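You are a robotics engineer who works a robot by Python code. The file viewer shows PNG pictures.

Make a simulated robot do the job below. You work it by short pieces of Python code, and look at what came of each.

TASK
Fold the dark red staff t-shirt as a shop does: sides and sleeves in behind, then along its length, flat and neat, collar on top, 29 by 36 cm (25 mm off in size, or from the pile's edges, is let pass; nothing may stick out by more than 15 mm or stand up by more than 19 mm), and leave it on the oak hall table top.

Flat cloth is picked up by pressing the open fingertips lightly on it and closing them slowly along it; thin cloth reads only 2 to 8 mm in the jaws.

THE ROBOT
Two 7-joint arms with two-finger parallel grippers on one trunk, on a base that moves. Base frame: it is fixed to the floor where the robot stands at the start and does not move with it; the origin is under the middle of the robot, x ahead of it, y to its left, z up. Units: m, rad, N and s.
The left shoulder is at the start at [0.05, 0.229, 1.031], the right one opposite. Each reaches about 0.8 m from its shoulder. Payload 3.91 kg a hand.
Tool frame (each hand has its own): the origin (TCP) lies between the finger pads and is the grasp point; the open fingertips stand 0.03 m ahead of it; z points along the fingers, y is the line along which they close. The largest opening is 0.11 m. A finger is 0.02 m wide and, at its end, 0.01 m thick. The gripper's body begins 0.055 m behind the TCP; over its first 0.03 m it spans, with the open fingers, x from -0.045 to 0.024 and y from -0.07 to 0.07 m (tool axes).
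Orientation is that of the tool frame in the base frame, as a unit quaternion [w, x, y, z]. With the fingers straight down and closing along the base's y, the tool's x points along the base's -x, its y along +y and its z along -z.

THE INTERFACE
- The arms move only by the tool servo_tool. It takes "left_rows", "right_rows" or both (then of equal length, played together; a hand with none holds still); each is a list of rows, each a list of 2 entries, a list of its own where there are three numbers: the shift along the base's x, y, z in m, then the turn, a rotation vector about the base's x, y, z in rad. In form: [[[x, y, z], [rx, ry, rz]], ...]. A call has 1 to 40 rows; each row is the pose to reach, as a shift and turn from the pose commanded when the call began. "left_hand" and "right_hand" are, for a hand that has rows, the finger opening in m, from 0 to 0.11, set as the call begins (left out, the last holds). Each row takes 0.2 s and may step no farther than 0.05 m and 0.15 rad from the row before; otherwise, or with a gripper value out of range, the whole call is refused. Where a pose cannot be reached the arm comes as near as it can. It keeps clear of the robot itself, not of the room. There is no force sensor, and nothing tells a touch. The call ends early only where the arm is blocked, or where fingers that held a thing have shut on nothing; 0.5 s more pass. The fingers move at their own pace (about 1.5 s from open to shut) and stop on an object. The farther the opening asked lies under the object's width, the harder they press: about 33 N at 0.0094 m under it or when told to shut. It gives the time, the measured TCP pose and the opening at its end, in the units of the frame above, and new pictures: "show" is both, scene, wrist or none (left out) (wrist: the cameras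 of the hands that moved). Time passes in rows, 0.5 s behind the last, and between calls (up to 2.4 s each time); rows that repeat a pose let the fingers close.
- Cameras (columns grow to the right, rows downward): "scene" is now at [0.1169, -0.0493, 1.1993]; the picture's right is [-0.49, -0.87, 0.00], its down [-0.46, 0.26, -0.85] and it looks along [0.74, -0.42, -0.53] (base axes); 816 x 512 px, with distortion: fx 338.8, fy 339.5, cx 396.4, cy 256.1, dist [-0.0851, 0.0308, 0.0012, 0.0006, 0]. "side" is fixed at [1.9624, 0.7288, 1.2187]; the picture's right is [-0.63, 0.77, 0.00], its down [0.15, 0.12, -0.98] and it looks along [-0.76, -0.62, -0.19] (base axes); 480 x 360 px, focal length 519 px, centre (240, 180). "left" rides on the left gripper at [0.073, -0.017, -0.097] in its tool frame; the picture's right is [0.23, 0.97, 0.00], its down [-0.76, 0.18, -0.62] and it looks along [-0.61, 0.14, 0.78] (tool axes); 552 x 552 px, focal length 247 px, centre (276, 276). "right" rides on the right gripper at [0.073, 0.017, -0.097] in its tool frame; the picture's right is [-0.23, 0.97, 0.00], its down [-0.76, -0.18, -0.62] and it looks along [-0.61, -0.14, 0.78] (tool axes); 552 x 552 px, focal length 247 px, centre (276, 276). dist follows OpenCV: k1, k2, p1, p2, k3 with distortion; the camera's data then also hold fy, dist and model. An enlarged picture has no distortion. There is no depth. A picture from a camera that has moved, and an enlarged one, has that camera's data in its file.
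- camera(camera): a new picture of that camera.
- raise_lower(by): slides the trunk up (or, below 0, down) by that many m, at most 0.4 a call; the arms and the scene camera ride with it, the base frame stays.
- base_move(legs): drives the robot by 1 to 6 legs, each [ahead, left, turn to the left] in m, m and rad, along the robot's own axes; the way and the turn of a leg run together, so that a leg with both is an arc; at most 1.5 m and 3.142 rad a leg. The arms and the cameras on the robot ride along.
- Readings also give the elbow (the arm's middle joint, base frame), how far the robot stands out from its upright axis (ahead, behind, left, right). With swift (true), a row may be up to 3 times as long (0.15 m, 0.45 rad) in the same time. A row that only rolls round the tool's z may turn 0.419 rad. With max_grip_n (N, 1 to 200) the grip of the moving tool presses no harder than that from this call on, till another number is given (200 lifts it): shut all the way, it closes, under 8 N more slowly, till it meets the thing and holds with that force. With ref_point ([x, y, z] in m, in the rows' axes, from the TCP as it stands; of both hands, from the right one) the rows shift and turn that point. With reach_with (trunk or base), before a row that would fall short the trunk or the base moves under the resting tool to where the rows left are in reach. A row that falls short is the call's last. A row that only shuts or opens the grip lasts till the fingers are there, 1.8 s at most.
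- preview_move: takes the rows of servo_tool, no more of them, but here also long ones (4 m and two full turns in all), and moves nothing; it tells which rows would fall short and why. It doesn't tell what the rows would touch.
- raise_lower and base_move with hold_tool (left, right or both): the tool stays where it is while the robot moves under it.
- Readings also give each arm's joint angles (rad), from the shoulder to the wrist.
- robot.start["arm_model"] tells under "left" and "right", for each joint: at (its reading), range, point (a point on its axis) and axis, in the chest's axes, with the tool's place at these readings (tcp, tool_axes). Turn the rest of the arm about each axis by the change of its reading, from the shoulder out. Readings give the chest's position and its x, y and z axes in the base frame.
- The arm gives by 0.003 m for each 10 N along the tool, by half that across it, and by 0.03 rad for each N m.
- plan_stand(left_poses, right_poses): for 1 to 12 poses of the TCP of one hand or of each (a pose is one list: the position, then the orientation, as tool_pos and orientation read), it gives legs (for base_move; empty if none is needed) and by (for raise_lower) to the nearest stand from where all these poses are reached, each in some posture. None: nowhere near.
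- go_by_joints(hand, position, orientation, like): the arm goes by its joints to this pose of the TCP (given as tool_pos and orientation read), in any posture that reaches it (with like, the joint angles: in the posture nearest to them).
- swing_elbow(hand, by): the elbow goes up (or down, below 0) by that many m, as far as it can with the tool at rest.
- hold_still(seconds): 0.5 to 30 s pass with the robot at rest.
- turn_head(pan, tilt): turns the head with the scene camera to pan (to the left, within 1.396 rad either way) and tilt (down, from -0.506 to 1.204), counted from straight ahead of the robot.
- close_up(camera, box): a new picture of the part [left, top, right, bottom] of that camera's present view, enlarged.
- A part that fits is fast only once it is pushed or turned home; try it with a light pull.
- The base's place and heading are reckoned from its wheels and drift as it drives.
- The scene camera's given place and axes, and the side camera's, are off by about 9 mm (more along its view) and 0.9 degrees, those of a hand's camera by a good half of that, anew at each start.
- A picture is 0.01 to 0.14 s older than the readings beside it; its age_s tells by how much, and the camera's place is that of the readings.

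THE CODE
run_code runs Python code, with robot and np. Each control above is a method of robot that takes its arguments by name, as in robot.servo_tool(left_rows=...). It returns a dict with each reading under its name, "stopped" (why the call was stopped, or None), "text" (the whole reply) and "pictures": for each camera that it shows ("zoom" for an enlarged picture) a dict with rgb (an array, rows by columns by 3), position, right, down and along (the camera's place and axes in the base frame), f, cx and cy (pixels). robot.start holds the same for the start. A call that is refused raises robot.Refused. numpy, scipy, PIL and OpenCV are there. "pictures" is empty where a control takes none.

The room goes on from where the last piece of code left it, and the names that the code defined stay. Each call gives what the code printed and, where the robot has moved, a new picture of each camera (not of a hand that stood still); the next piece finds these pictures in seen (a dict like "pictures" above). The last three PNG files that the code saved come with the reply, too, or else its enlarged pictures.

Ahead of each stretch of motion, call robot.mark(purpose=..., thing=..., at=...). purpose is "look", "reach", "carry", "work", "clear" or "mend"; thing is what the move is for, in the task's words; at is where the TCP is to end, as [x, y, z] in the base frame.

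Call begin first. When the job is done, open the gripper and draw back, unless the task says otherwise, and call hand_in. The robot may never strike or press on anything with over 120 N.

Request:
begin()

```text
The code runs in /workdir/runs/start0.
time_s: 0.0
left_tool_pos: [0.5032, 0.1626, 1.0753]
left_orientation: [0.001, -0.004, 1.0, -0.001]
left_opening: 0.1099
left_joint angles: [2.299, 0.449, -2.004, 1.276, -0.935, 1.695, -2.409]
left_elbow: [0.2701, 0.347, 1.216]
right_tool_pos: [0.5064, -0.2763, 1.0076]
right_orientation: [0.001, 0.001, 1.0, -0.001]
right_opening: 0.1099
right_joint angles: [2.121, 0.773, -1.881, 1.424, -1.204, 1.71, -2.524]
right_elbow: [0.254, -0.4321, 1.1489]
trunk travel left (down, up): [-0.251, 0.252]
robot x, y, heading: [-0.0046, -0.002, -0.006]
stands out: [0.55, 0.3, 0.42, 0.5]
chest position: [-0.0001, -0.0, 1.0309]
chest axes: [[1.0, 0.0, 0.0], [0.0, 1.0, 0.0], [0.0, 0.0, 1.0]]
head pan, tilt: [-0.511, 0.555]
at 0 s; pictures: scene, right, left, side
```

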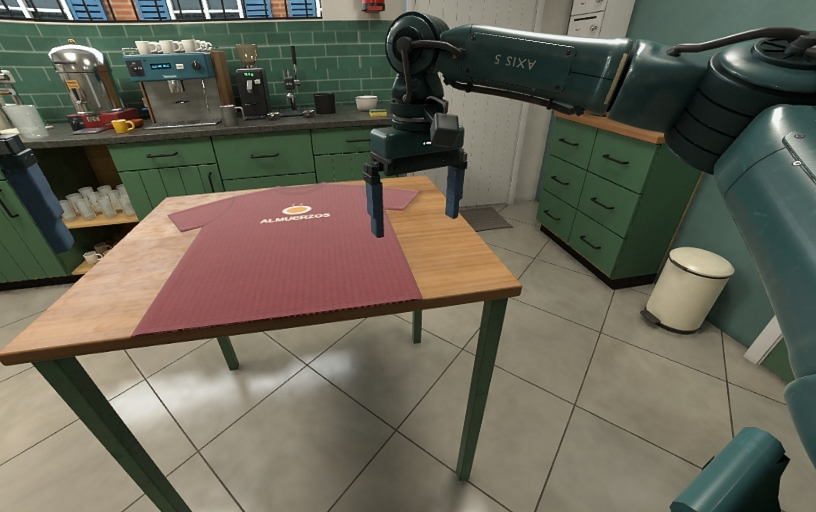

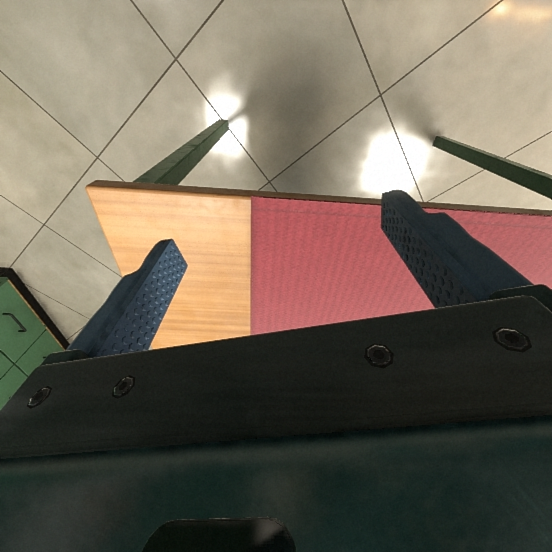

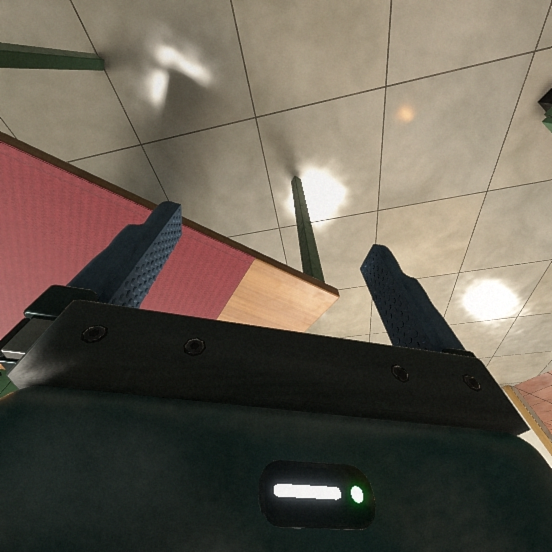

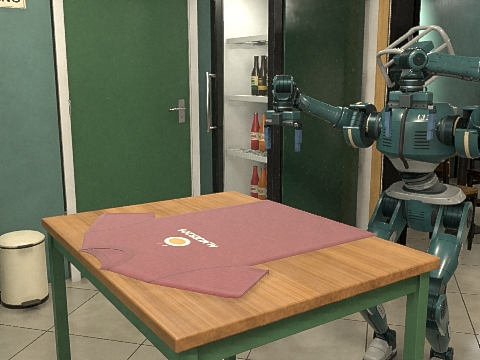

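```python
from PIL import Image
import cv2, json
print(robot.start.keys())
for k,v in robot.start.items():
    if k not in('pictures','text'): print(k, v)
for c,p in robot.start['pictures'].items():
    print(c,{k:v for k,v in p.items() if k!='rgb'})
z1=robot.close_up(camera='side',box=[30,170,270,350])
Image.fromarray(z1['pictures']['zoom']['rgb']).save('z1.png')
z2=robot.close_up(camera='scene',box=[150,160,440,340])
Image.fromarray(z2['pictures']['zoom']['rgb']).save('z2.png')
z3=robot.close_up(camera='side',box=[220,170,460,350])
Image.fromarray(z3['pictures']['zoom']['rgb']).save('z3.png')
print(z1['text']);print({k:v for k,v in z1['pictures']['zoom'].items() if k!='rgb'}, z1['pictures']['zoom']['rgb'].shape)
```

```text
dict_keys(['stopped', 'text', 'time_s', 'left_tool_pos', 'left_orientation', 'left_opening', 'left_joint angles', 'left_elbow', 'right_tool_pos', 'right_orientation', 'right_opening', 'right_joint angles', 'right_elbow', 'trunk travel left (down, up)', 'robot x, y, heading', 'stands out', 'chest position', 'chest axes', 'head pan, tilt', 'pictures', 'arm_model'])
stopped None
time_s 0.0
left_tool_pos [0.5032, 0.1626, 1.0753]
left_orientation [0.001, -0.004, 1.0, -0.001]
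left_opening 0.1099
left_joint angles [2.299, 0.449, -2.004, 1.276, -0.935, 1.695, -2.409]
left_elbow [0.2701, 0.347, 1.216]
right_tool_pos [0.5064, -0.2763, 1.0076]
right_orientation [0.001, 0.001, 1.0, -0.001]
right_opening 0.1099
right_joint angles [2.121, 0.773, -1.881, 1.424, -1.204, 1.71, -2.524]
right_elbow [0.254, -0.4321, 1.1489]
trunk travel left (down, up) [-0.251, 0.252]
robot x, y, heading [-0.0046, -0.002, -0.006]
stands out [0.55, 0.3, 0.42, 0.5]
chest position [-0.0001, -0.0, 1.0309]
chest axes [[1.0, 0.0, 0.0], [0.0, 1.0, 0.0], [0.0, 0.0, 1.0]]
head pan, tilt [-0.511, 0.555]
arm_model {'left': {'at': [2.29912, 0.44785, -2.00346, 1.27549, -0.93602, 1.69419, -2.40943], 'range': [[-1.15192, 2.96706], [-0.40143, 2.56563], [-2.56563, 2.56563], [0.03491, 2.51327], [-2.86234, 2.86234], [-2.00713, 2.00713], [-3.00197, 3.00197]], 'point': [[0.05, 0.1646, 0.0], [0.05, 0.229, 0.0], [0.1126, 0.2693, 0.0558], [0.27, 0.3468, 0.185], [0.3509, 0.2968, 0.2088], [0.5026, 0.1628, 0.2344], [0.5027, 0.1627, 0.1794]], 'axis': [[0.0, -1.0, 0.0], [-0.6656, 0.0, 0.7463], [-0.6727, -0.433, -0.6], [0.4688, 0.3779, -0.7984], [-0.7434, 0.657, -0.1255], [0.6621, 0.7494, 0.0008], [-0.0024, 0.0011, 1.0]], 'slides': [False, False, False, False, False, False, False], 'tcp': [0.503, 0.1626, 0.0444], 'tool_axes': [[-1.0, -0.0086, -0.0024], [-0.0086, 1.0, -0.0011], [0.0024, -0.0011, -1.0]]}, 'right': {'at': [2.12023, 0.77301, -1.88181, 1.42489, -1.20445, 1.7106, -2.52322], 'range': [[-1.15192, 2.96706], [-0.40143, 2.56563], [-2.56563, 2.56563], [0.03491, 2.51327], [-2.86234, 2.86234], [-2.00713, 2.00713], [-3.00197, 3.00197]], 'point': [[0.05, -0.1646, 0.0], [0.05, -0.229, 0.0], [0.1068, -0.2939, 0.0348], [0.2538, -0.4318, 0.1176], [0.3413, -0.3927, 0.1381], [0.5061, -0.2759, 0.1666], [0.5062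, -0.276, 0.1116]], 'axis': [[0.0, -1.0, 0.0], [0.5222, 0.0, -0.8528], [0.6105, -0.6983, 0.3738], [-0.3149, 0.2191, 0.9235], [0.8078, 0.5726, 0.1396], [-0.578, 0.816, -0.0028], [0.0018, -0.0022, -1.0]], 'slides': [False, False, False, False, False, False, False], 'tcp': [0.5064, -0.2763, -0.0234], 'tool_axes': [[-1.0, 0.0021, -0.0018], [0.0021, 1.0, -0.0022], [0.0018, -0.0022, -1.0]]}}
scene {'position': array([ 0.1169, -0.0493,  1.1993]), 'right': array([-0.4901, -0.8717,  0.    ]), 'down': array([-0.4595,  0.2584, -0.8497]), 'along': array([ 0.7407, -0.4164, -0.5272]), 'f': 338.8, 'cx': 396.4, 'cy': 256.1, 'fy': 339.5, 'dist': array([-0.0851,  0.0308,  0.0012,  0.0006,  0.    ]), 'model': 'radial', 'age_s': 0.086}
right {'position': array([ 0.4331, -0.2583,  1.1058]), 'right': array([ 0.23  ,  0.9732, -0.0021]), 'down': array([ 0.7602, -0.1783,  0.6247]), 'along': array([ 0.6076, -0.1453, -0.7808]), 'f': 247.0, 'cx': 276.0, 'cy': 276.0, 'age_s': 0.087}
left {'position': array([0.4288, 0.1454, 1.1723]), 'right': array([-0.2347,  0.9721, -0.0019]), 'down': array([0.7589, 0.1845, 0.6246]), 'along': array([ 0.6074,  0.1451, -0.781 ]), 'f': 247.0, 'cx': 276.0, 'cy': 276.0, 'age_s': 0.099}
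side {'position': array([1.9624, 0.7288, 1.2187]), 'right': array([-0.6338,  0.7735,  0.    ]), 'down': array([ 0.1504,  0.1232, -0.9809]), 'along': array([-0.7588, -0.6217, -0.1944]), 'f': 519.3, 'cx': 240.0, 'cy': 180.0, 'age_s': 0.076}
2.00 times; it has an f, cx and cy of its own
{'position': array([1.9624, 0.7288, 1.2187]), 'right': array([-0.6338,  0.7735,  0.    ]), 'down': array([ 0.1504,  0.1232, -0.9809]), 'along': array([-0.7588, -0.6217, -0.1944]), 'f': 1038.5, 'cx': 420.0, 'cy': 20.0, 'age_s': 0.076} (360, 480, 3)
at 0 s; pictures: z1.png, z2.png, z3.png
```

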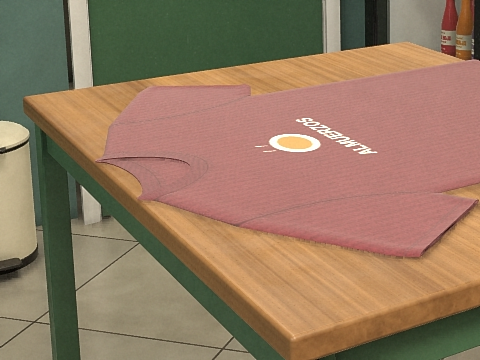

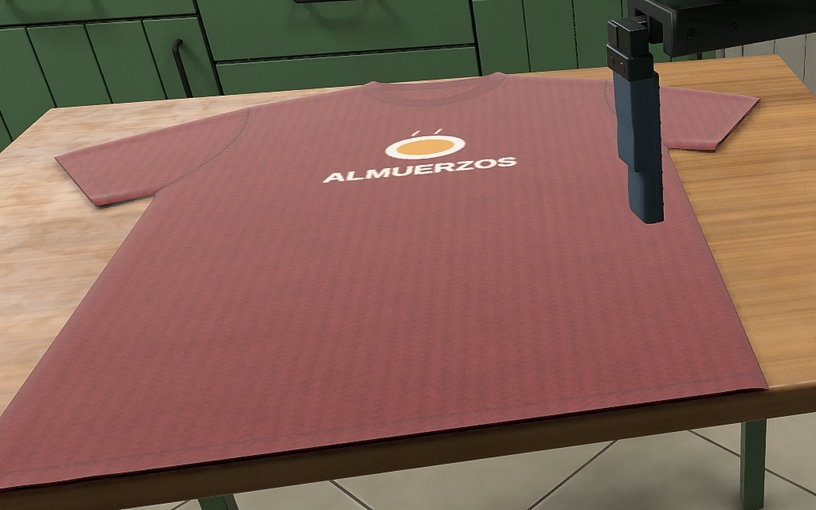

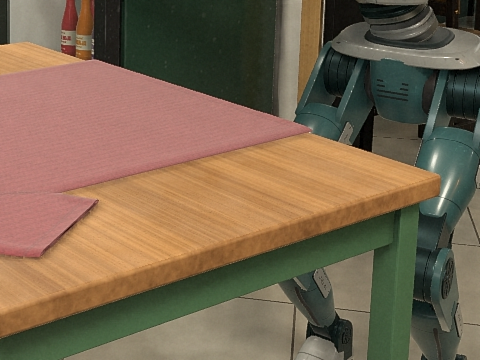

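```python
def ray(p,u,v):
    f=p['f']; fy=p.get('fy',f)
    if 'dist' in p and p['dist'] is not None:
        K=np.array([[f,0,p['cx']],[0,fy,p['cy']],[0,0,1.]])
        x,y=cv2.undistortPointsIter(np.array([[[u,v]]],float),K,np.array(p['dist'],float),None,None,(3,100,1e-9))[0,0]
    else:
        x,y=(u-p['cx'])/f,(v-p['cy'])/fy
    d=np.array(p['right'])*x+np.array(p['down'])*y+np.array(p['along'])
    return np.array(p['position'],float),d/np.linalg.norm(d)
def onz(p,u,v,z):
    o,d=ray(p,u,v); return o+d*(z-o[2])/d[2]
def proj(p,P):
    P=np.atleast_2d(np.array(P,float))-np.array(p['position'])
    X=P@np.array(p['right']);Y=P@np.array(p['down']);Z=P@np.array(p['along'])
    x=X/Z;y=Y/Z
    if 'dist' in p and p['dist'] is not None:
        k1,k2,p1,p2,k3=p['dist'];r2=x*x+y*y
        s=1+k1*r2+k2*r2**2+k3*r2**3
        x,y=x*s+2*p1*x*y+p2*(r2+2*x*x), y*s+p1*(r2+2*y*y)+2*p2*x*y
    return np.stack([p['f']*x+p['cx'],p.get('fy',p['f'])*y+p['cy']],-1)
def tri(rs):
    A=np.zeros((3,3));b=np.zeros(3)
    for o,d in rs:
        M=np.eye(3)-np.outer(d,d);A+=M;b+=M@o
    P=np.linalg.solve(A,b)
    return P,[float(np.linalg.norm(np.cross(P-o,d))) for o,d in rs]
S0=robot.start['pictures']
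def crop(p,box,s,name):
    im=Image.fromarray(p['rgb']).crop(box); im=im.resize((im.width*s,im.height*s),Image.BICUBIC); im.save(name)
sc=S0['scene'];sd=S0['side'];R=S0['right'];L=S0['left']
pts={'T near right':[(sc,521,287),(sd,234,191),(R,86,186)],
'T near left':[(sc,-3,355),(sd,440,258),(L,339,294)],
'T far left':[(sc,166,197),(sd,176,340)],
'T far right':[(sc,427,176),(sd,41,218.5)],
'hem R':[(sc,422,298),(sd,265,200),(R,251,198)],
'hem L':[(sc,132,335),(sd,376,235),(L,254,259)],
'slv L out':[(sc,167.5,214.5),(sd,239,298)],
'slv L in':[(sc,181,231),(sd,269,270)],
'slv R out':[(sc,418.5,191),(sd,106,213)],
'slv R in':[(sc,404,209.5),(sd,155,213)],
}
for k,v in pts.items():
    P,e=tri([ray(*a) for a in v]); print(k,P.round(3),np.round(e,4))
```

```text
T near right [ 0.472 -0.526  0.789] [0.0103 0.0031 0.0108]
T near left [0.742 0.348 0.793] [0.0079 0.0008 0.0072]
T far left [1.404 0.124 0.784] [0.0068 0.0068]
T far right [ 1.139 -0.756  0.784] [0.0019 0.0019]
hem R [ 0.536 -0.327  0.796] [0.0114 0.0005 0.0113]
hem L [0.688 0.158 0.797] [0.0094 0.0033 0.008 ]
slv L out [1.219 0.111 0.792] [0.0056 0.0056]
slv L in [1.067 0.074 0.796] [0.0056 0.0056]
slv R out [ 0.991 -0.622  0.796] [0.004 0.004]
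slv R in [ 0.888 -0.506  0.795] [0.0048 0.0048]
at 0 s; pictures: none, as the robot has not moved
```

```python
def zoom(cam,box,name=None):
    r=robot.close_up(camera=cam,box=box); p=r['pictures']['zoom']
    if name: Image.fromarray(p['rgb']).save(name)
    return p
a=zoom('side',[70,230,150,290]); b=zoom('side',[205,250,285,310]); c=zoom('side',[320,205,400,265]); d=zoom('side',[90,190,170,250])
Image.fromarray(np.vstack([np.hstack([a['rgb'],b['rgb']]),np.hstack([c['rgb'],d['rgb']])])).save('z1.png')
e=zoom('scene',[320,260,456,345],'z2.png')
f=zoom('right',[200,150,300,250],'z3.png')
```

```text
at 0 s; pictures: z1.png, z2.png, z3.png
```

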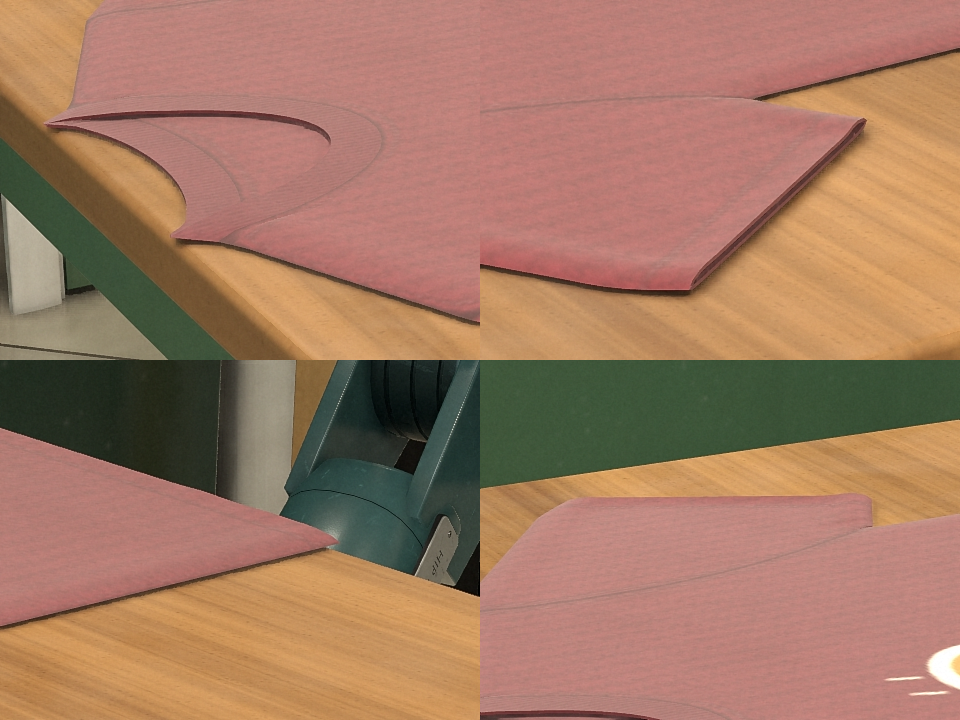

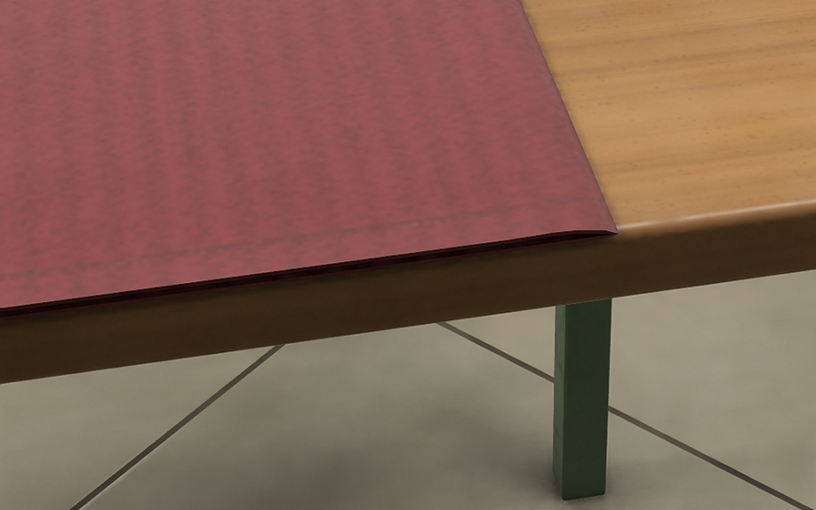

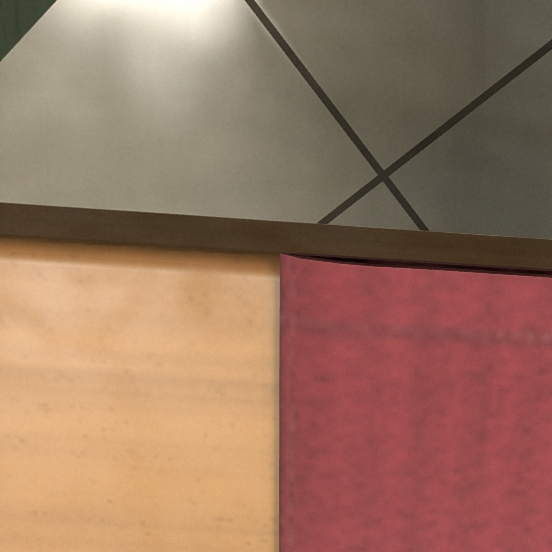

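```python
import os
print(os.cpu_count())
a=zoom('side',[240,0,480,180]); b=zoom('side',[240,180,480,360])
im=np.vstack([a['rgb'],b['rgb']]); im=cv2.resize(im,None,fx=1.5,fy=1.5,interpolation=cv2.INTER_CUBIC)
# mark robot axis and points ahead
for z in np.arange(0,1.31,0.1):
    for x,c in((0,(255,255,0)),(0.1,(255,0,0)),(0.2,(0,255,255)),(0.3,(255,0,255))):
        u,v=proj(sd,[x,0,z])[0]; cv2.circle(im,(int((u-240)*3),int(v*3)),3,c,-1)
Image.fromarray(im).save('z1.png')
print('bin',tri([ray(sc,702,262),ray(sd,20,238)]))
for n,(u,v) in {'bin foot':(655,322),'cab near':(612,289),'cab far':(540,230),'cab wall':(655,285),'wall door':(745,362),'counter foot':(0,292),'leg nr':(464,479),'leg fr':(417,344),'leg fl':(235,370)}.items():
    print(n,onz(sc,u,v,0).round(2))
for n,(u,v) in {'wall1':(70,283),'wall2':(0,300)}.items():
    print(n,onz(sd,u,v,0).round(2))
```

```text
2
bin (array([ 0.55108248, -2.06229522,  0.31564773]), [0.003546736919047452, 0.00354673691904724])
bin foot [ 0.56 -1.87  0.  ]
cab near [ 0.85 -1.94  0.  ]
cab far [ 1.59 -2.16  0.  ]
cab wall [ 0.74 -2.21  0.  ]
wall door [ 0.2  -1.95  0.  ]
counter foot [2.63 1.3  0.  ]
leg nr [ 0.47 -0.51  0.  ]
leg fr [ 1.06 -0.69  0.  ]
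leg fl [1.32 0.1  0.  ]
wall1 [ 0.33 -1.94  0.  ]
wall2 [ 0.71 -2.02  0.  ]
at 0 s; pictures: z1.png
```

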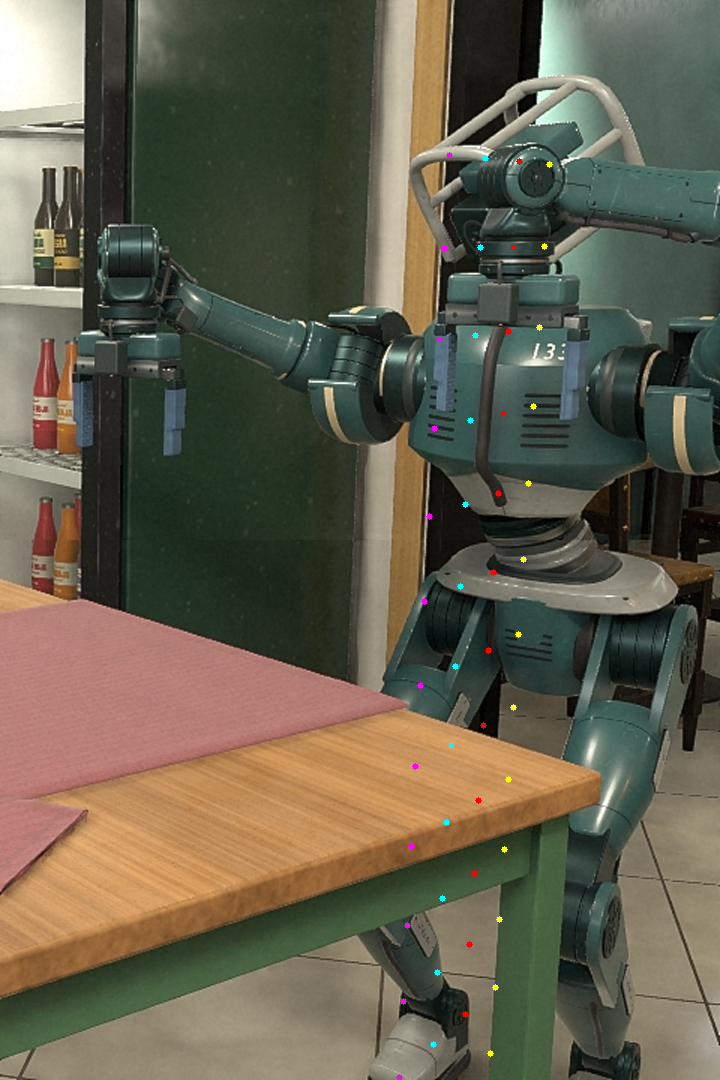

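```python
def zgrid(cam,centers,half,name,cols=4,size=300):
    tiles=[];infos=[]
    W,H={'scene':(816,512),'side':(480,360),'left':(552,552),'right':(552,552)}[cam]
    for (u,v) in centers:
        hw=half*W/H if cam in('scene','side') else half
        hw=max(hw,W/12); hh=hw*H/W
        l=min(max(u-hw,0),W-2*hw);t=min(max(v-hh,0),H-2*hh)
        p=zoom(cam,[int(l),int(t),int(l+2*hw),int(t+2*hh)])
        o,d=ray(cur[cam],u,v); c=proj(p,o+d)[0]
        x0=int(round(c[0]-size/2));y0=int(round(c[1]-size/2))
        im=np.array(Image.fromarray(p['rgb']).crop((x0,y0,x0+size,y0+size)))
        for k in range(0,size,50):
            cv2.line(im,(k,0),(k,6),(255,255,0),1);cv2.line(im,(0,k),(6,k),(255,255,0),1)
        cv2.putText(im,str(len(tiles)),(10,25),0,0.7,(0,255,255),2)
        q={k:v for k,v in p.items() if k!='rgb'}; q['cx']-=x0;q['cy']-=y0;q['rgb']=im
        tiles.append(im);infos.append(q)
    while len(tiles)%cols: tiles.append(np.zeros_like(tiles[0]))
    Image.fromarray(np.vstack([np.hstack(tiles[i:i+cols]) for i in range(0,len(tiles),cols)])).save(name)
    return infos
cur=dict(S0)
gS=zgrid('scene',[(521,287),(166,197),(427,176),(422,298),(132,335),(167.5,214.5),(181,231),(418.5,191),(404,209.5),(295,209),(281,187),(327,183),(379,232),(452,215),(65,245),(203,226)],10,'z1.png')
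gD=zgrid('side',[(234,191),(440,258),(176,340),(41,218.5),(265,200),(376,235),(239,298),(269,270),(106,213),(155,213),(177,241),(78,250),(100,269),(268,146),(298,148),(405,134)],10,'z2.png')
gR=zgrid('right',[(86,186),(251,198),(172,250),(395,200)],10,'z3a.png')
gL=zgrid('left',[(339,294),(254,259),(172,210),(377,255)],10,'z3b.png')
Image.fromarray(np.vstack([np.array(Image.open('z3a.png')),np.array(Image.open('z3b.png'))])).save('z3.png')
Image.open('z1.png').save('y1.png');Image.open('z2.png').save('y2.png');Image.open('z3.png').save('y3.png')
```

```text
at 0 s; pictures: y1.png, y2.png, y3.png
```

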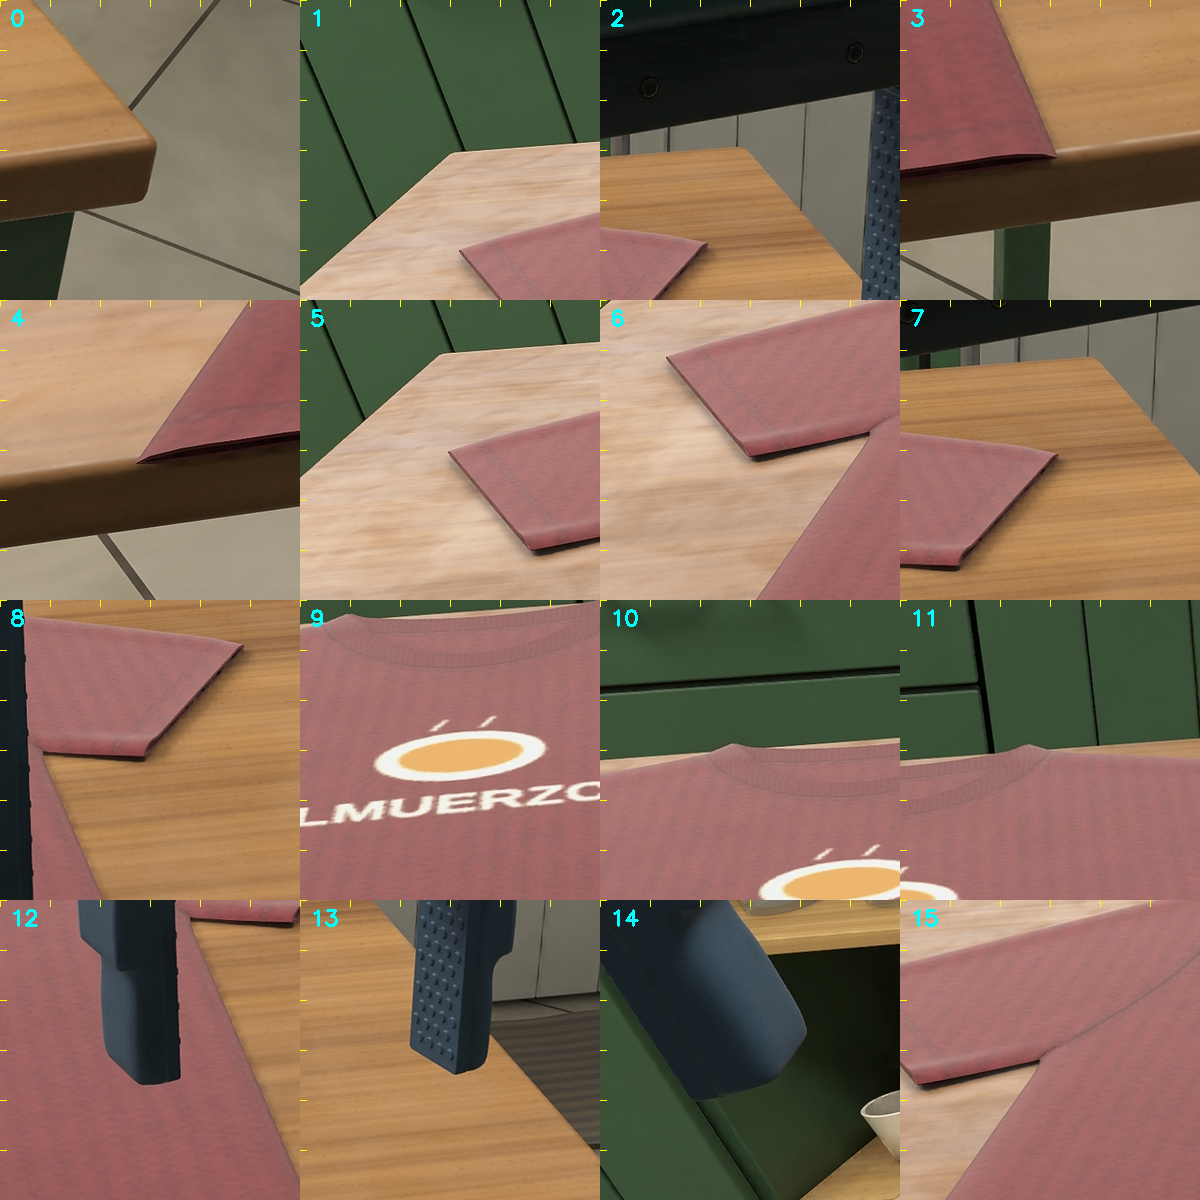

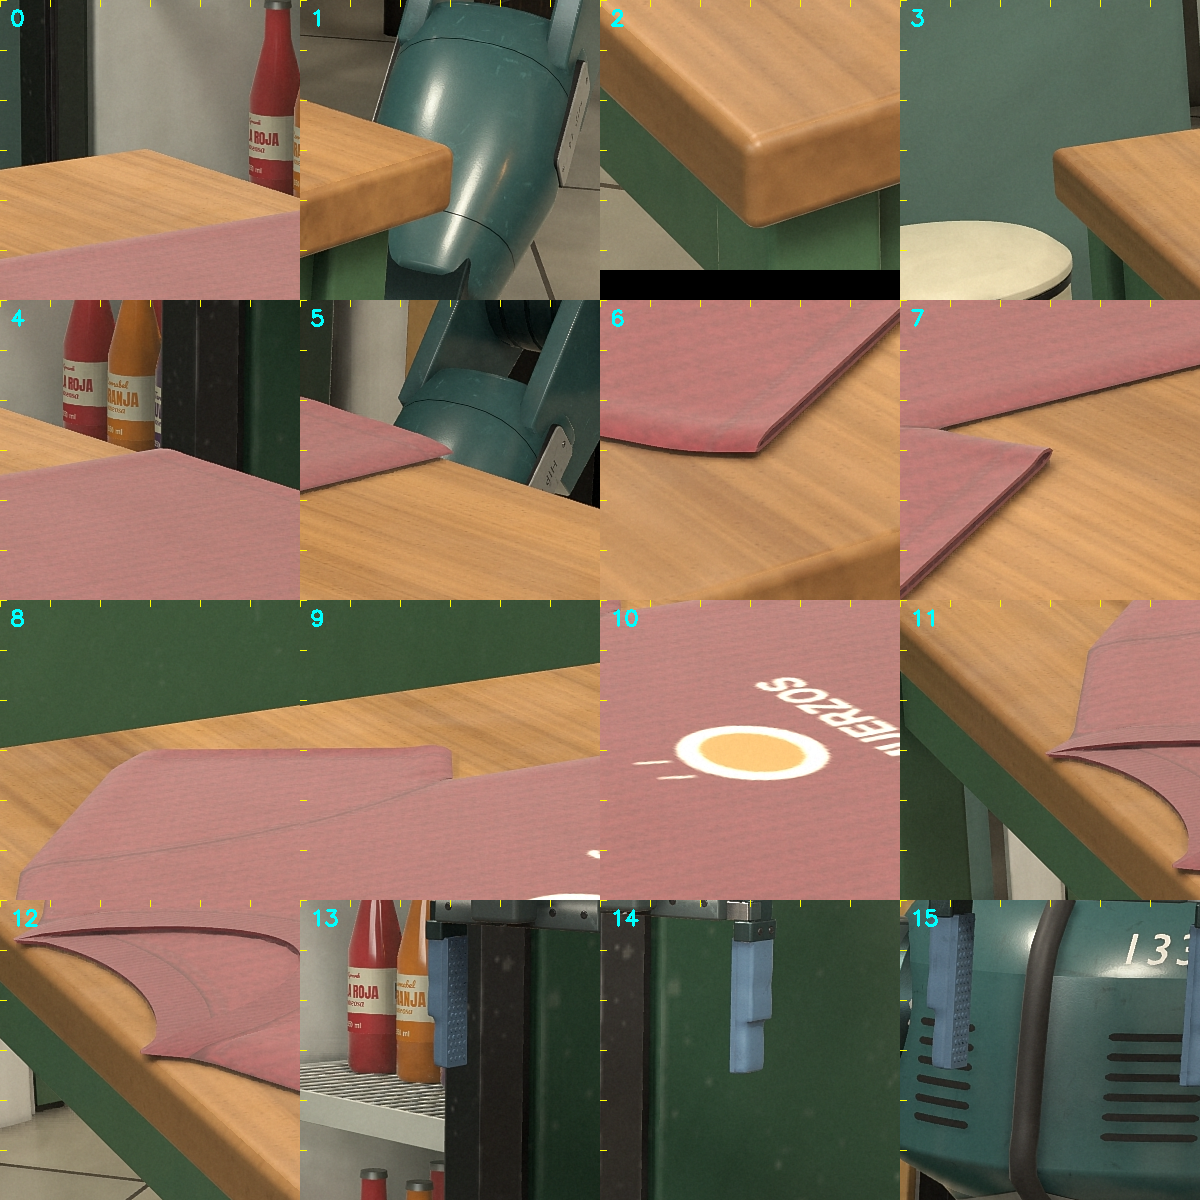

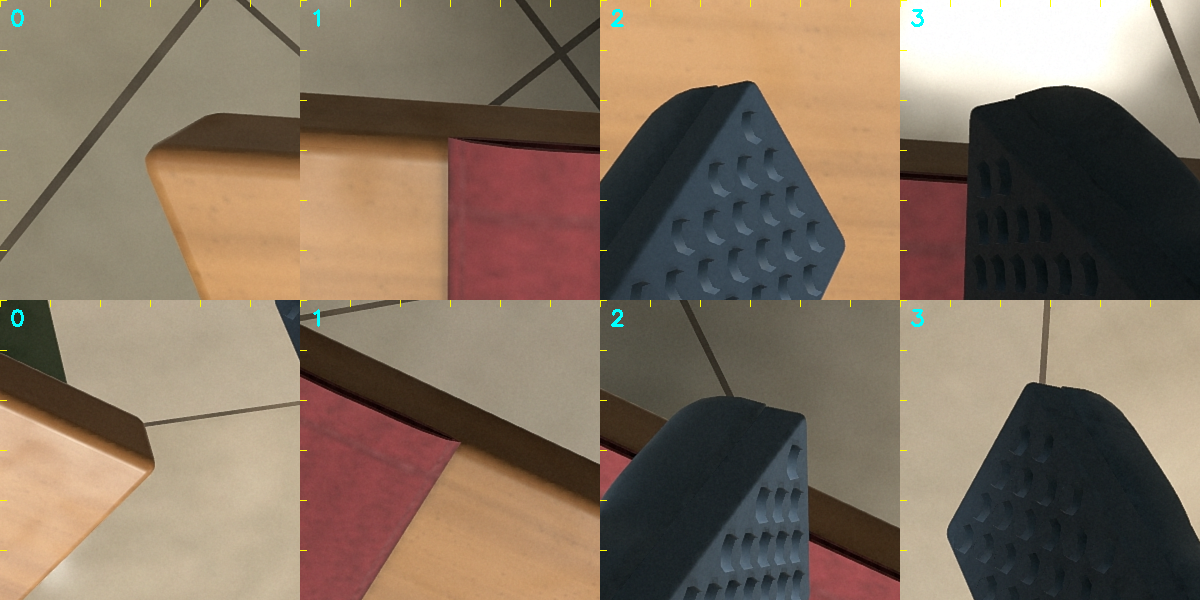

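```python
from scipy.optimize import least_squares
from scipy.spatial.transform import Rotation as Rot
def Rq(q): return Rot.from_quat([q[1],q[2],q[3],q[0]]).as_matrix()
def qR(Rm):
    x,y,z,w=Rot.from_matrix(Rm).as_quat(); return [w,x,y,z]
def corr(p,c):
    A=np.stack([p['right'],p['down'],p['along']],1); U,_,Vt=np.linalg.svd(A);A=U@Vt
    B=A@Rot.from_rotvec(c[3:]).as_matrix()
    q=dict(p);q['position']=np.array(p['position'])+A@c[:3];q['right'],q['down'],q['along']=B.T
    return q
st=robot.start
def tp(r,h,l): return np.array(r[h+'_tool_pos'])+Rq(r[h+'_orientation'])@np.array(l)
obs=[('scene',gS[0],156,141,'Tnr'),('scene',gS[1],150,153,'Tfl'),('scene',gS[2],146,148,'Tfr'),('scene',gS[3],156,156,'hemR'),('scene',gS[4],137,162,'hemL'),
('scene',gS[5],148,152,'sLo'),('scene',gS[6],152,156,'sLi'),('scene',gS[7],158,154,'sRo'),('scene',gS[8],146,154,'sRi'),('scene',gS[9],160,155,'logo'),('scene',gS[10],133,143,'nL'),('scene',gS[11],129,144,'nR'),
('scene',gS[13],110,148,'fR--'),('scene',gS[13],156,175,'fR+-'),
('side',gD[0],149,149,'Tnr'),('side',gD[1],152,147,'Tnl'),('side',gD[2],151,138,'Tfl'),('side',gD[3],153,151,'Tfr'),('side',gD[5],152,155,'hemL'),('side',gD[6],156,150,'sLo'),('side',gD[7],151,152,'sLi'),('side',gD[10],152,152,'logo'),('side',gD[11],147,153,'nR'),('side',gD[12],142,153,'nL'),('side',gD[8],143,151,'sRo'),
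('side',gD[13],147,168,'fR--'),('side',gD[13],167,166,'fR+-'),('side',gD[15],45,168,'fL--'),('side',gD[15],67,166,'fL+-'),
('right',gR[0],146,157,'Tnr'),('right',gR[1],149,138,'hemR'),('right',gR[2],153,79,'fR+-'),('right',gR[2],248,244,'fR--'),('right',gR[3],70,107,'fR++'),
('left',gL[0],155,168,'Tnl'),('left',gL[1],160,141,'hemL'),('left',gL[2],206,114,'fL+-'),('left',gL[3],129,80,'fL++'),('left',gL[3],45,234,'fL-+')]
floor=[('scene',(394.5,430)),('scene',(460.5,350)),('scene',(305,366)),('scene',(188,452)),('scene',(574.5,404)),('scene',(601.5,332.5)),('scene',(727,379))]
cams=['scene','side','right','left'];names=['hemR','hemL','sLo','sLi','sRo','sRi','logo','nL','nR']
dz={'hemR':.002,'hemL':.002,'sLo':.004,'sLi':.005,'sRo':.004,'sRi':.005,'logo':.005,'nL':.003,'nR':.003}
def unpack(x):
    C={c:x[6*i:6*i+6] for i,c in enumerate(cams)}
    cx,cy,th,D,W,zt=x[24:30];eu=np.array([np.cos(th),np.sin(th),0]);ev=np.array([-np.sin(th),np.cos(th),0]);c0=np.array([cx,cy,zt])
    P={'Tnr':c0-eu*D/2-ev*W/2,'Tnl':c0-eu*D/2+ev*W/2,'Tfr':c0+eu*D/2-ev*W/2,'Tfl':c0+eu*D/2+ev*W/2}
    for k in P: P[k]=P[k]-[0,0,0.001]
    for i,n in enumerate(names): P[n]=np.array([x[36+2*i],x[37+2*i],zt+dz[n]])
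    off={'right':x[30:33],'left':x[33:36]}
    for h,H in(('right','R'),('left','L')):
        for sx in'+-':
            for sy in'+-': P['f'+H+sx+sy]=tp(st,h,[0.01*(1 if sx=='+' else -1),0.055*(1 if sy=='+' else -1),0.03])+off[h]
    return C,P,off
def res(x):
    C,P,off=unpack(x);r=[]
    for c,p,u,v,n in obs:
        q=corr(p,C[c])
        if c in off: q['position']=q['position']+off[c]
        r+=list((proj(q,P[n])[0]-[u,v])/(3 if not(n[0]=='f' and c in off) else 8))
    for c in cams:
        s=1 if c in('scene','side') else .55
        r+=list(C[c][:3]/(0.006*s))+list(C[c][3:]/(0.009*s))
    r+=list(x[30:36]/0.002)
    return np.array(r)
x0=np.r_[np.zeros(24),[0.94,-0.2,-0.3,0.7,0.92,0.79],np.zeros(6),[.536,-.327,.688,.158,1.219,.111,1.067,.074,.991,-.622,.888,-.506,1.1,-.25,1.3,-.22,1.25,-.4]]
sol=least_squares(res,x0,loss='soft_l1');x=sol.x;CAL,P0,off0=unpack(x)
cov=np.linalg.inv(sol.jac.T@sol.jac)
print('table',x[24:30].round(4),np.sqrt(np.diag(cov))[24:30].round(4));print({k:v.round(4) for k,v in CAL.items()},off0)
print(np.round(res(x)[:2*len(obs)].reshape(-1,2),1).T)
TC=np.array([x[24],x[25],0]);TH=x[26];TD,TW,ZT=x[27:30]
eu=np.array([np.cos(TH),np.sin(TH),0]);ev=np.array([-np.sin(TH),np.cos(TH),0])
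for n in names: print(n,round((P0[n]-TC)@eu,4),round((P0[n]-TC)@ev,4))
```

```text
table [ 0.9541 -0.1783 -0.2941  0.7006  0.9012  0.7987] [0.0026 0.0021 0.0032 0.003  0.0038 0.0021]
{'scene': array([-0.0091,  0.0018,  0.0176,  0.0103, -0.0269, -0.0006]), 'side': array([ 0.003 ,  0.0015, -0.0025,  0.0024, -0.0004,  0.0021]), 'right': array([ 0.0005,  0.0017,  0.0138, -0.002 , -0.0013, -0.0014]), 'left': array([-0.0019,  0.0013,  0.0027, -0.0018, -0.0028,  0.0022])} {'right': array([-0.00164964,  0.00026543, -0.00093518]), 'left': array([ 0.00061404, -0.00106998,  0.00209693])}
[[-0.3  1.3 -0.7  1.   0.2 -0.2 -0.4  0.2 -0.  -0.1 -0.3 -0.1 -0.3 -0.1
  -0.6 -0.1  0.1  0.6  0.6 -0.1 -0.1  0.1 -0.  -0.1 -0.  -0.4 -0.2  1.1
  -0.7 -0.4  0.5  0.3  0.5 -0.8 -0.  -0.1  0.4 -0.  -0.4]
 [ 0.4  0.5 -0.6  0.3 -0.  -0.  -0.5  0.3  0.  -0.3  0.  -0.1 -0.5  0.3
   0.6  0.3  1.3 -0.  -0.  -0.2 -0.9 -0.3 -0.3 -0.5  0.9 -0.3 -0.8  0.5
   0.  -0.   0.2 -0.3  0.5 -0.2 -0.   0.1 -0.6  0.1  0.6]]
hemR -0.3532 -0.2512
hemL -0.352 0.2522
sLo 0.1798 0.3844
sLi 0.045 0.2987
sRo 0.1761 -0.382
sRi 0.0427 -0.2986
logo 0.1181 0.0008
nL 0.3534 0.0786
nR 0.3533 -0.0777
at 0 s; pictures: none, as the robot has not moved
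```

```python
TAB={'c':TC.copy(),'th':TH,'z':0.798}
def W(u,v,h=0,T=None):
    T=T or TAB
    c,s=np.cos(T['th']),np.sin(T['th'])
    u,v,h=np.broadcast_arrays(np.array(u,float),np.array(v,float),np.array(h,float))
    return np.stack([T['c'][0]+c*u-s*v,T['c'][1]+s*u+c*v,T['z']+h],-1)
def UV(P,T=None):
    T=T or TAB
    c,s=np.cos(T['th']),np.sin(T['th']);P=np.array(P,float);dx=P[...,0]-T['c'][0];dy=P[...,1]-T['c'][1]
    return np.stack([c*dx+s*dy,-s*dx+c*dy,P[...,2]-T['z']],-1)
def topview(p,h=0.004,ur=(-.4,.4),vr=(-.5,.5),s=1000,grid=0.05,T=None):
    # rows: u from high to low, cols: v from high to low (as seen from the hem side)
    us=np.arange(ur[1],ur[0],-1/s);vs=np.arange(vr[1],vr[0],-1/s)
    V,U=np.meshgrid(vs,us);Pw=W(U,V,h,T).reshape(-1,3);px=proj(p,Pw)
    Z=(Pw-p['position'])@p['along'];X=np.linalg.norm(np.cross(Pw-p['position'],p['along']),axis=1)
    px[(Z<0.01)|(X>1.8*Z)]=-10
    px=px.reshape(U.shape+(2,)).astype(np.float32)
    im=cv2.remap(p['rgb'],px[...,0]-.5,px[...,1]-.5,cv2.INTER_CUBIC)
    if grid:
        ov=im.copy()
        for g in np.arange(np.ceil(ur[0]/grid)*grid,ur[1],grid):
            y=int(round((ur[1]-g)*s));cv2.line(ov,(0,y),(im.shape[1],y),(255,255,255),1)
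        for g in np.arange(np.ceil(vr[0]/grid)*grid,vr[1],grid):
            xx=int(round((vr[1]-g)*s));cv2.line(ov,(xx,0),(xx,im.shape[0]),(255,255,255),1)
        im=cv2.addWeighted(ov,.25,im,.75,0)
        for g in np.arange(np.ceil(ur[0]/grid)*grid,ur[1],grid): cv2.putText(im,'%.2f'%g,(2,int((ur[1]-g)*s)-2),0,.4,(255,255,0),1)
        for g in np.arange(np.ceil(vr[0]/grid)*grid,vr[1],grid): cv2.putText(im,'%.2f'%g,(int((vr[1]-g)*s)-15,12),0,.4,(0,255,255),1)
    return im
zs=corr(zoom('scene',[110,140,470,366]),CAL['scene']);zd=corr(zoom('side',[40,180,280,360]),CAL['side'])
Image.fromarray(topview(zs)).save('z1.png');Image.fromarray(topview(zd)).save('z2.png')
AM=st['arm_model']
def fk(h,q):
    m=AM[h];Rm=np.eye(3);t=np.zeros(3);pts=[];axs=[]
    for i in range(7):
        a=np.array(m['axis'][i]);a=a/np.linalg.norm(a);p=np.array(m['point'][i])
        pts.append(Rm@p+t);axs.append(Rm@a)
        Ri=Rot.from_rotvec(a*(q[i]-m['at'][i])).as_matrix()
        t=Rm@(p-Ri@p)+t;Rm=Rm@Ri
    return Rm@np.array(m['tcp'])+t,Rm@np.array(m['tool_axes']).T,np.array(pts),np.array(axs)
def ik(h,p,Rt,q0,it=100):
    q=np.array(q0,float);lo,hi=np.array(AM[h]['range']).T
    for k in range(it):
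        t,Rm,pts,axs=fk(h,q);e=np.r_[p-t,0.3*Rot.from_matrix(Rt@Rm.T).as_rotvec()]
        if np.linalg.norm(e)<2e-4:break
        J=np.vstack([np.cross(axs,t-pts).T,0.3*axs.T]);w=np.ones(7)
        for _ in range(3):
            Jw=J*w;dq=w*(Jw.T@np.linalg.solve(Jw@Jw.T+1e-4*np.eye(6),e))
            bad=((q>=hi-.03)&(dq>0))|((q<=lo+.03)&(dq<0))
            if not bad.any():break
            w[bad]=0
        dq*=min(1,.25/max(abs(dq).max(),1e-9));q=np.clip(q+dq,lo+.03,hi-.03)
    return q,np.linalg.norm(e)
for h in('left','right'):
    _,_,pts,_=fk(h,AM[h]['at']);print(np.linalg.norm(pts[3]-pts[1]),np.linalg.norm(pts[5]-pts[3]),np.linalg.norm(pts[5]-AM[h]['tcp']))
```

```text
0.310647452910852 0.3006644641456652 0.1900005263150605
0.3106316790026413 0.30060123086907015 0.19000065789359782
at 0 s; pictures: z1.png, z2.png
```

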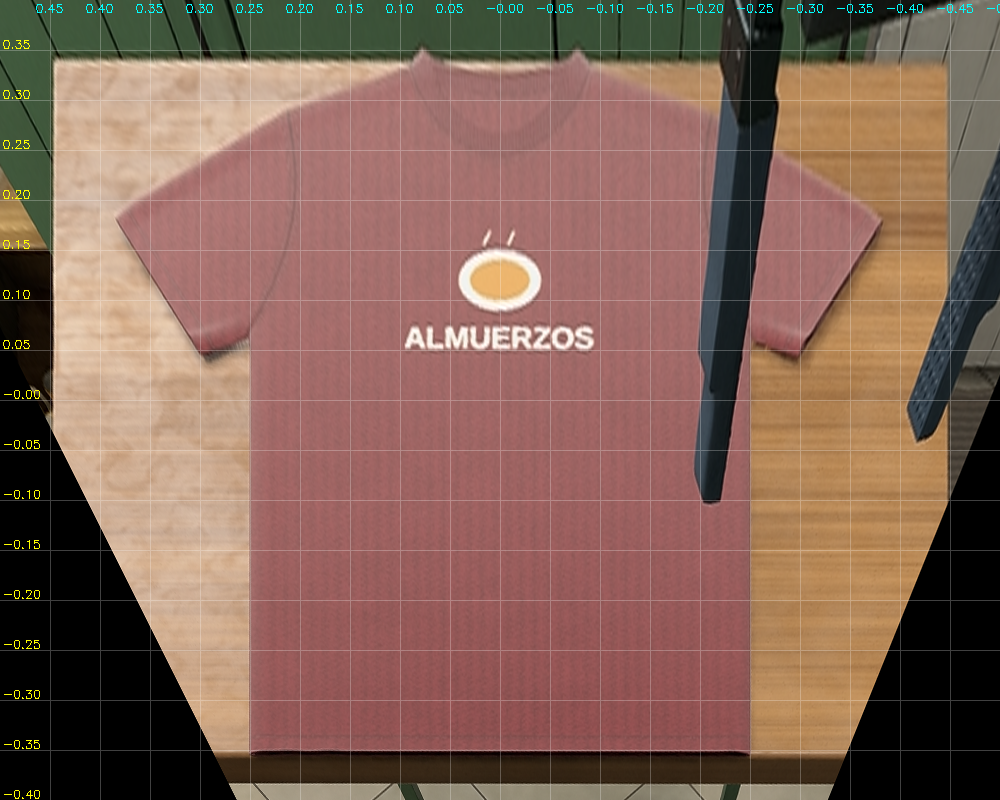

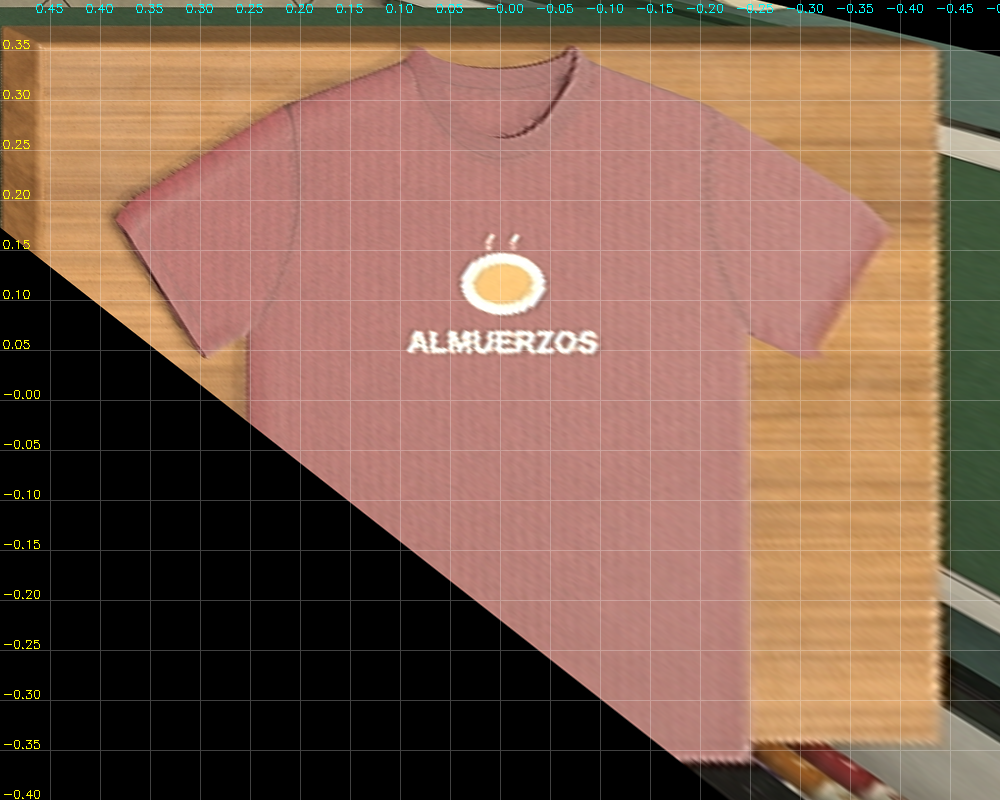

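```python
robot.mark(purpose='look',thing='floor on the way to the right end of the oak hall table',at=st['right_tool_pos'])
r=robot.turn_head(pan=-1.3,tilt=0.85)
print(r['text'])
p=corr(r['pictures']['scene'],CAL['scene']);im=p['rgb'].copy()
for xx in np.arange(-0.5,1.21,0.25):
    for yy in np.arange(-1.75,-0.24,0.25):
        u,v=proj(p,[xx,yy,0])[0]
        if 0<u<816 and 0<v<512: cv2.circle(im,(int(u),int(v)),2,(255,0,0),-1);cv2.putText(im,'%.2f,%.2f'%(xx,yy),(int(u)+2,int(v)),0,.28,(255,255,0),1)
Image.fromarray(im).save('z1.png')
```

```text
time_s: 1.5
left_tool_pos: [0.5032, 0.1626, 1.0753]
left_orientation: [0.001, -0.004, 1.0, -0.001]
left_opening: 0.1099
left_joint angles: [2.299, 0.449, -2.004, 1.276, -0.935, 1.695, -2.409]
left_elbow: [0.2701, 0.347, 1.216]
right_tool_pos: [0.5064, -0.2763, 1.0076]
right_orientation: [0.001, 0.001, 1.0, -0.001]
right_opening: 0.1099
right_joint angles: [2.121, 0.773, -1.881, 1.424, -1.204, 1.71, -2.524]
right_elbow: [0.254, -0.4321, 1.1489]
trunk travel left (down, up): [-0.251, 0.252]
robot x, y, heading: [-0.0046, -0.002, -0.006]
stands out: [0.55, 0.3, 0.42, 0.5]
chest position: [-0.0001, -0.0, 1.0309]
chest axes: [[1.0, 0.0, 0.0], [0.0, 1.0, 0.0], [0.0, 0.0, 1.0]]
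head pan, tilt: [-1.299, 0.852]
at 2 s; pictures: scene, side, z1.png
```

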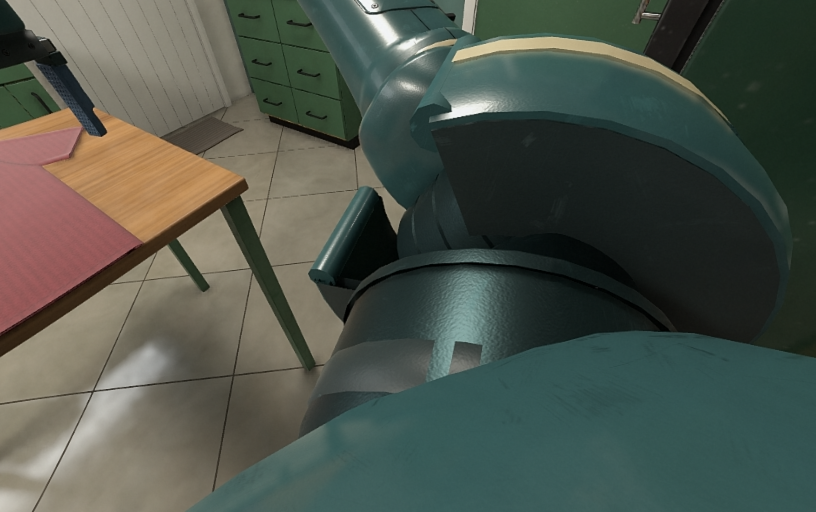

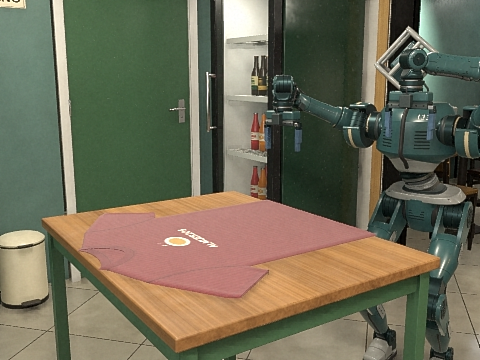

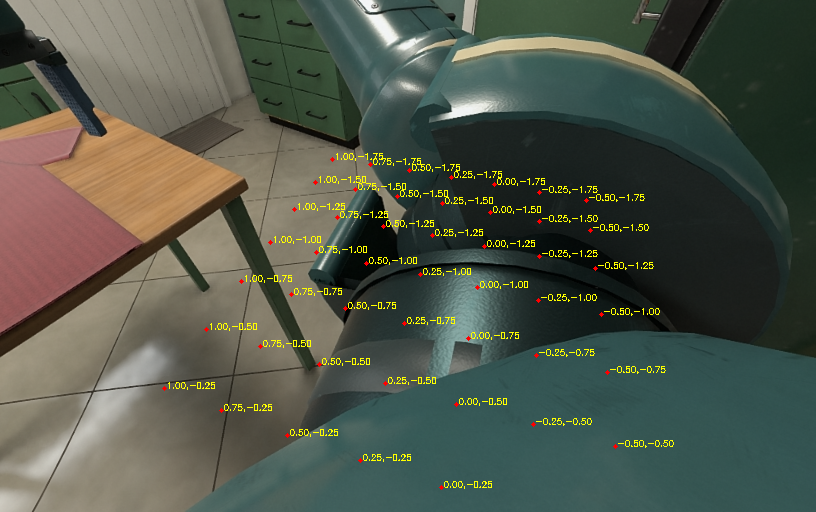

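```python
p1=p; sdc=corr(sd,CAL['side'])
print('handle',tri([ray(p1,648,14),ray(sdc,178,109)]))
print('fridge edge',tri([ray(p1,650,50),ray(sdc,199,125)]))
# floor map
xs=np.arange(2.4,-1.0,-0.004);ys=np.arange(1.0,-2.4,-0.004);Y,X=np.meshgrid(ys,xs);Pw=np.stack([X,Y,0*X],-1).reshape(-1,3)
outs=[]
for pp in(corr(sc,CAL['scene']),sdc):
    px=proj(pp,Pw);Z=(Pw-pp['position'])@pp['along'];XX=np.linalg.norm(np.cross(Pw-pp['position'],pp['along']),axis=1);px[(Z<0.01)|(XX>1.8*Z)]=-10
    px=px.reshape(X.shape+(2,)).astype(np.float32);im=cv2.remap(pp['rgb'],px[...,0],px[...,1],cv2.INTER_LINEAR)
    f=lambda P:(int((1.0-P[1])/0.004),int((2.4-P[0])/0.004))
    cv2.polylines(im,[np.array([f(W(a,b)) for a,b in((-.35,-.45),(.35,-.45),(.35,.45),(-.35,.45))])],True,(255,255,0),2)
    for P in([0,0],[0.08,-0.75],W(-.02,-.75),W(.65,-.3)): cv2.circle(im,f(P),int(.33/.004),(0,255,255),2)
    outs.append(im)
Image.fromarray(np.hstack(outs)).save('z1.png')
a=zoom('side',[130,0,400,202],'z2.png')
```

```text
handle (array([-0.3630215 , -1.6544605 ,  0.95285868]), [0.07808754703568434, 0.07808754703568434])
fridge edge (array([-0.36358327, -1.47308822,  0.87659759]), [0.06370062233153787, 0.06370062233153813])
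at 2 s; pictures: z1.png, z2.png
```

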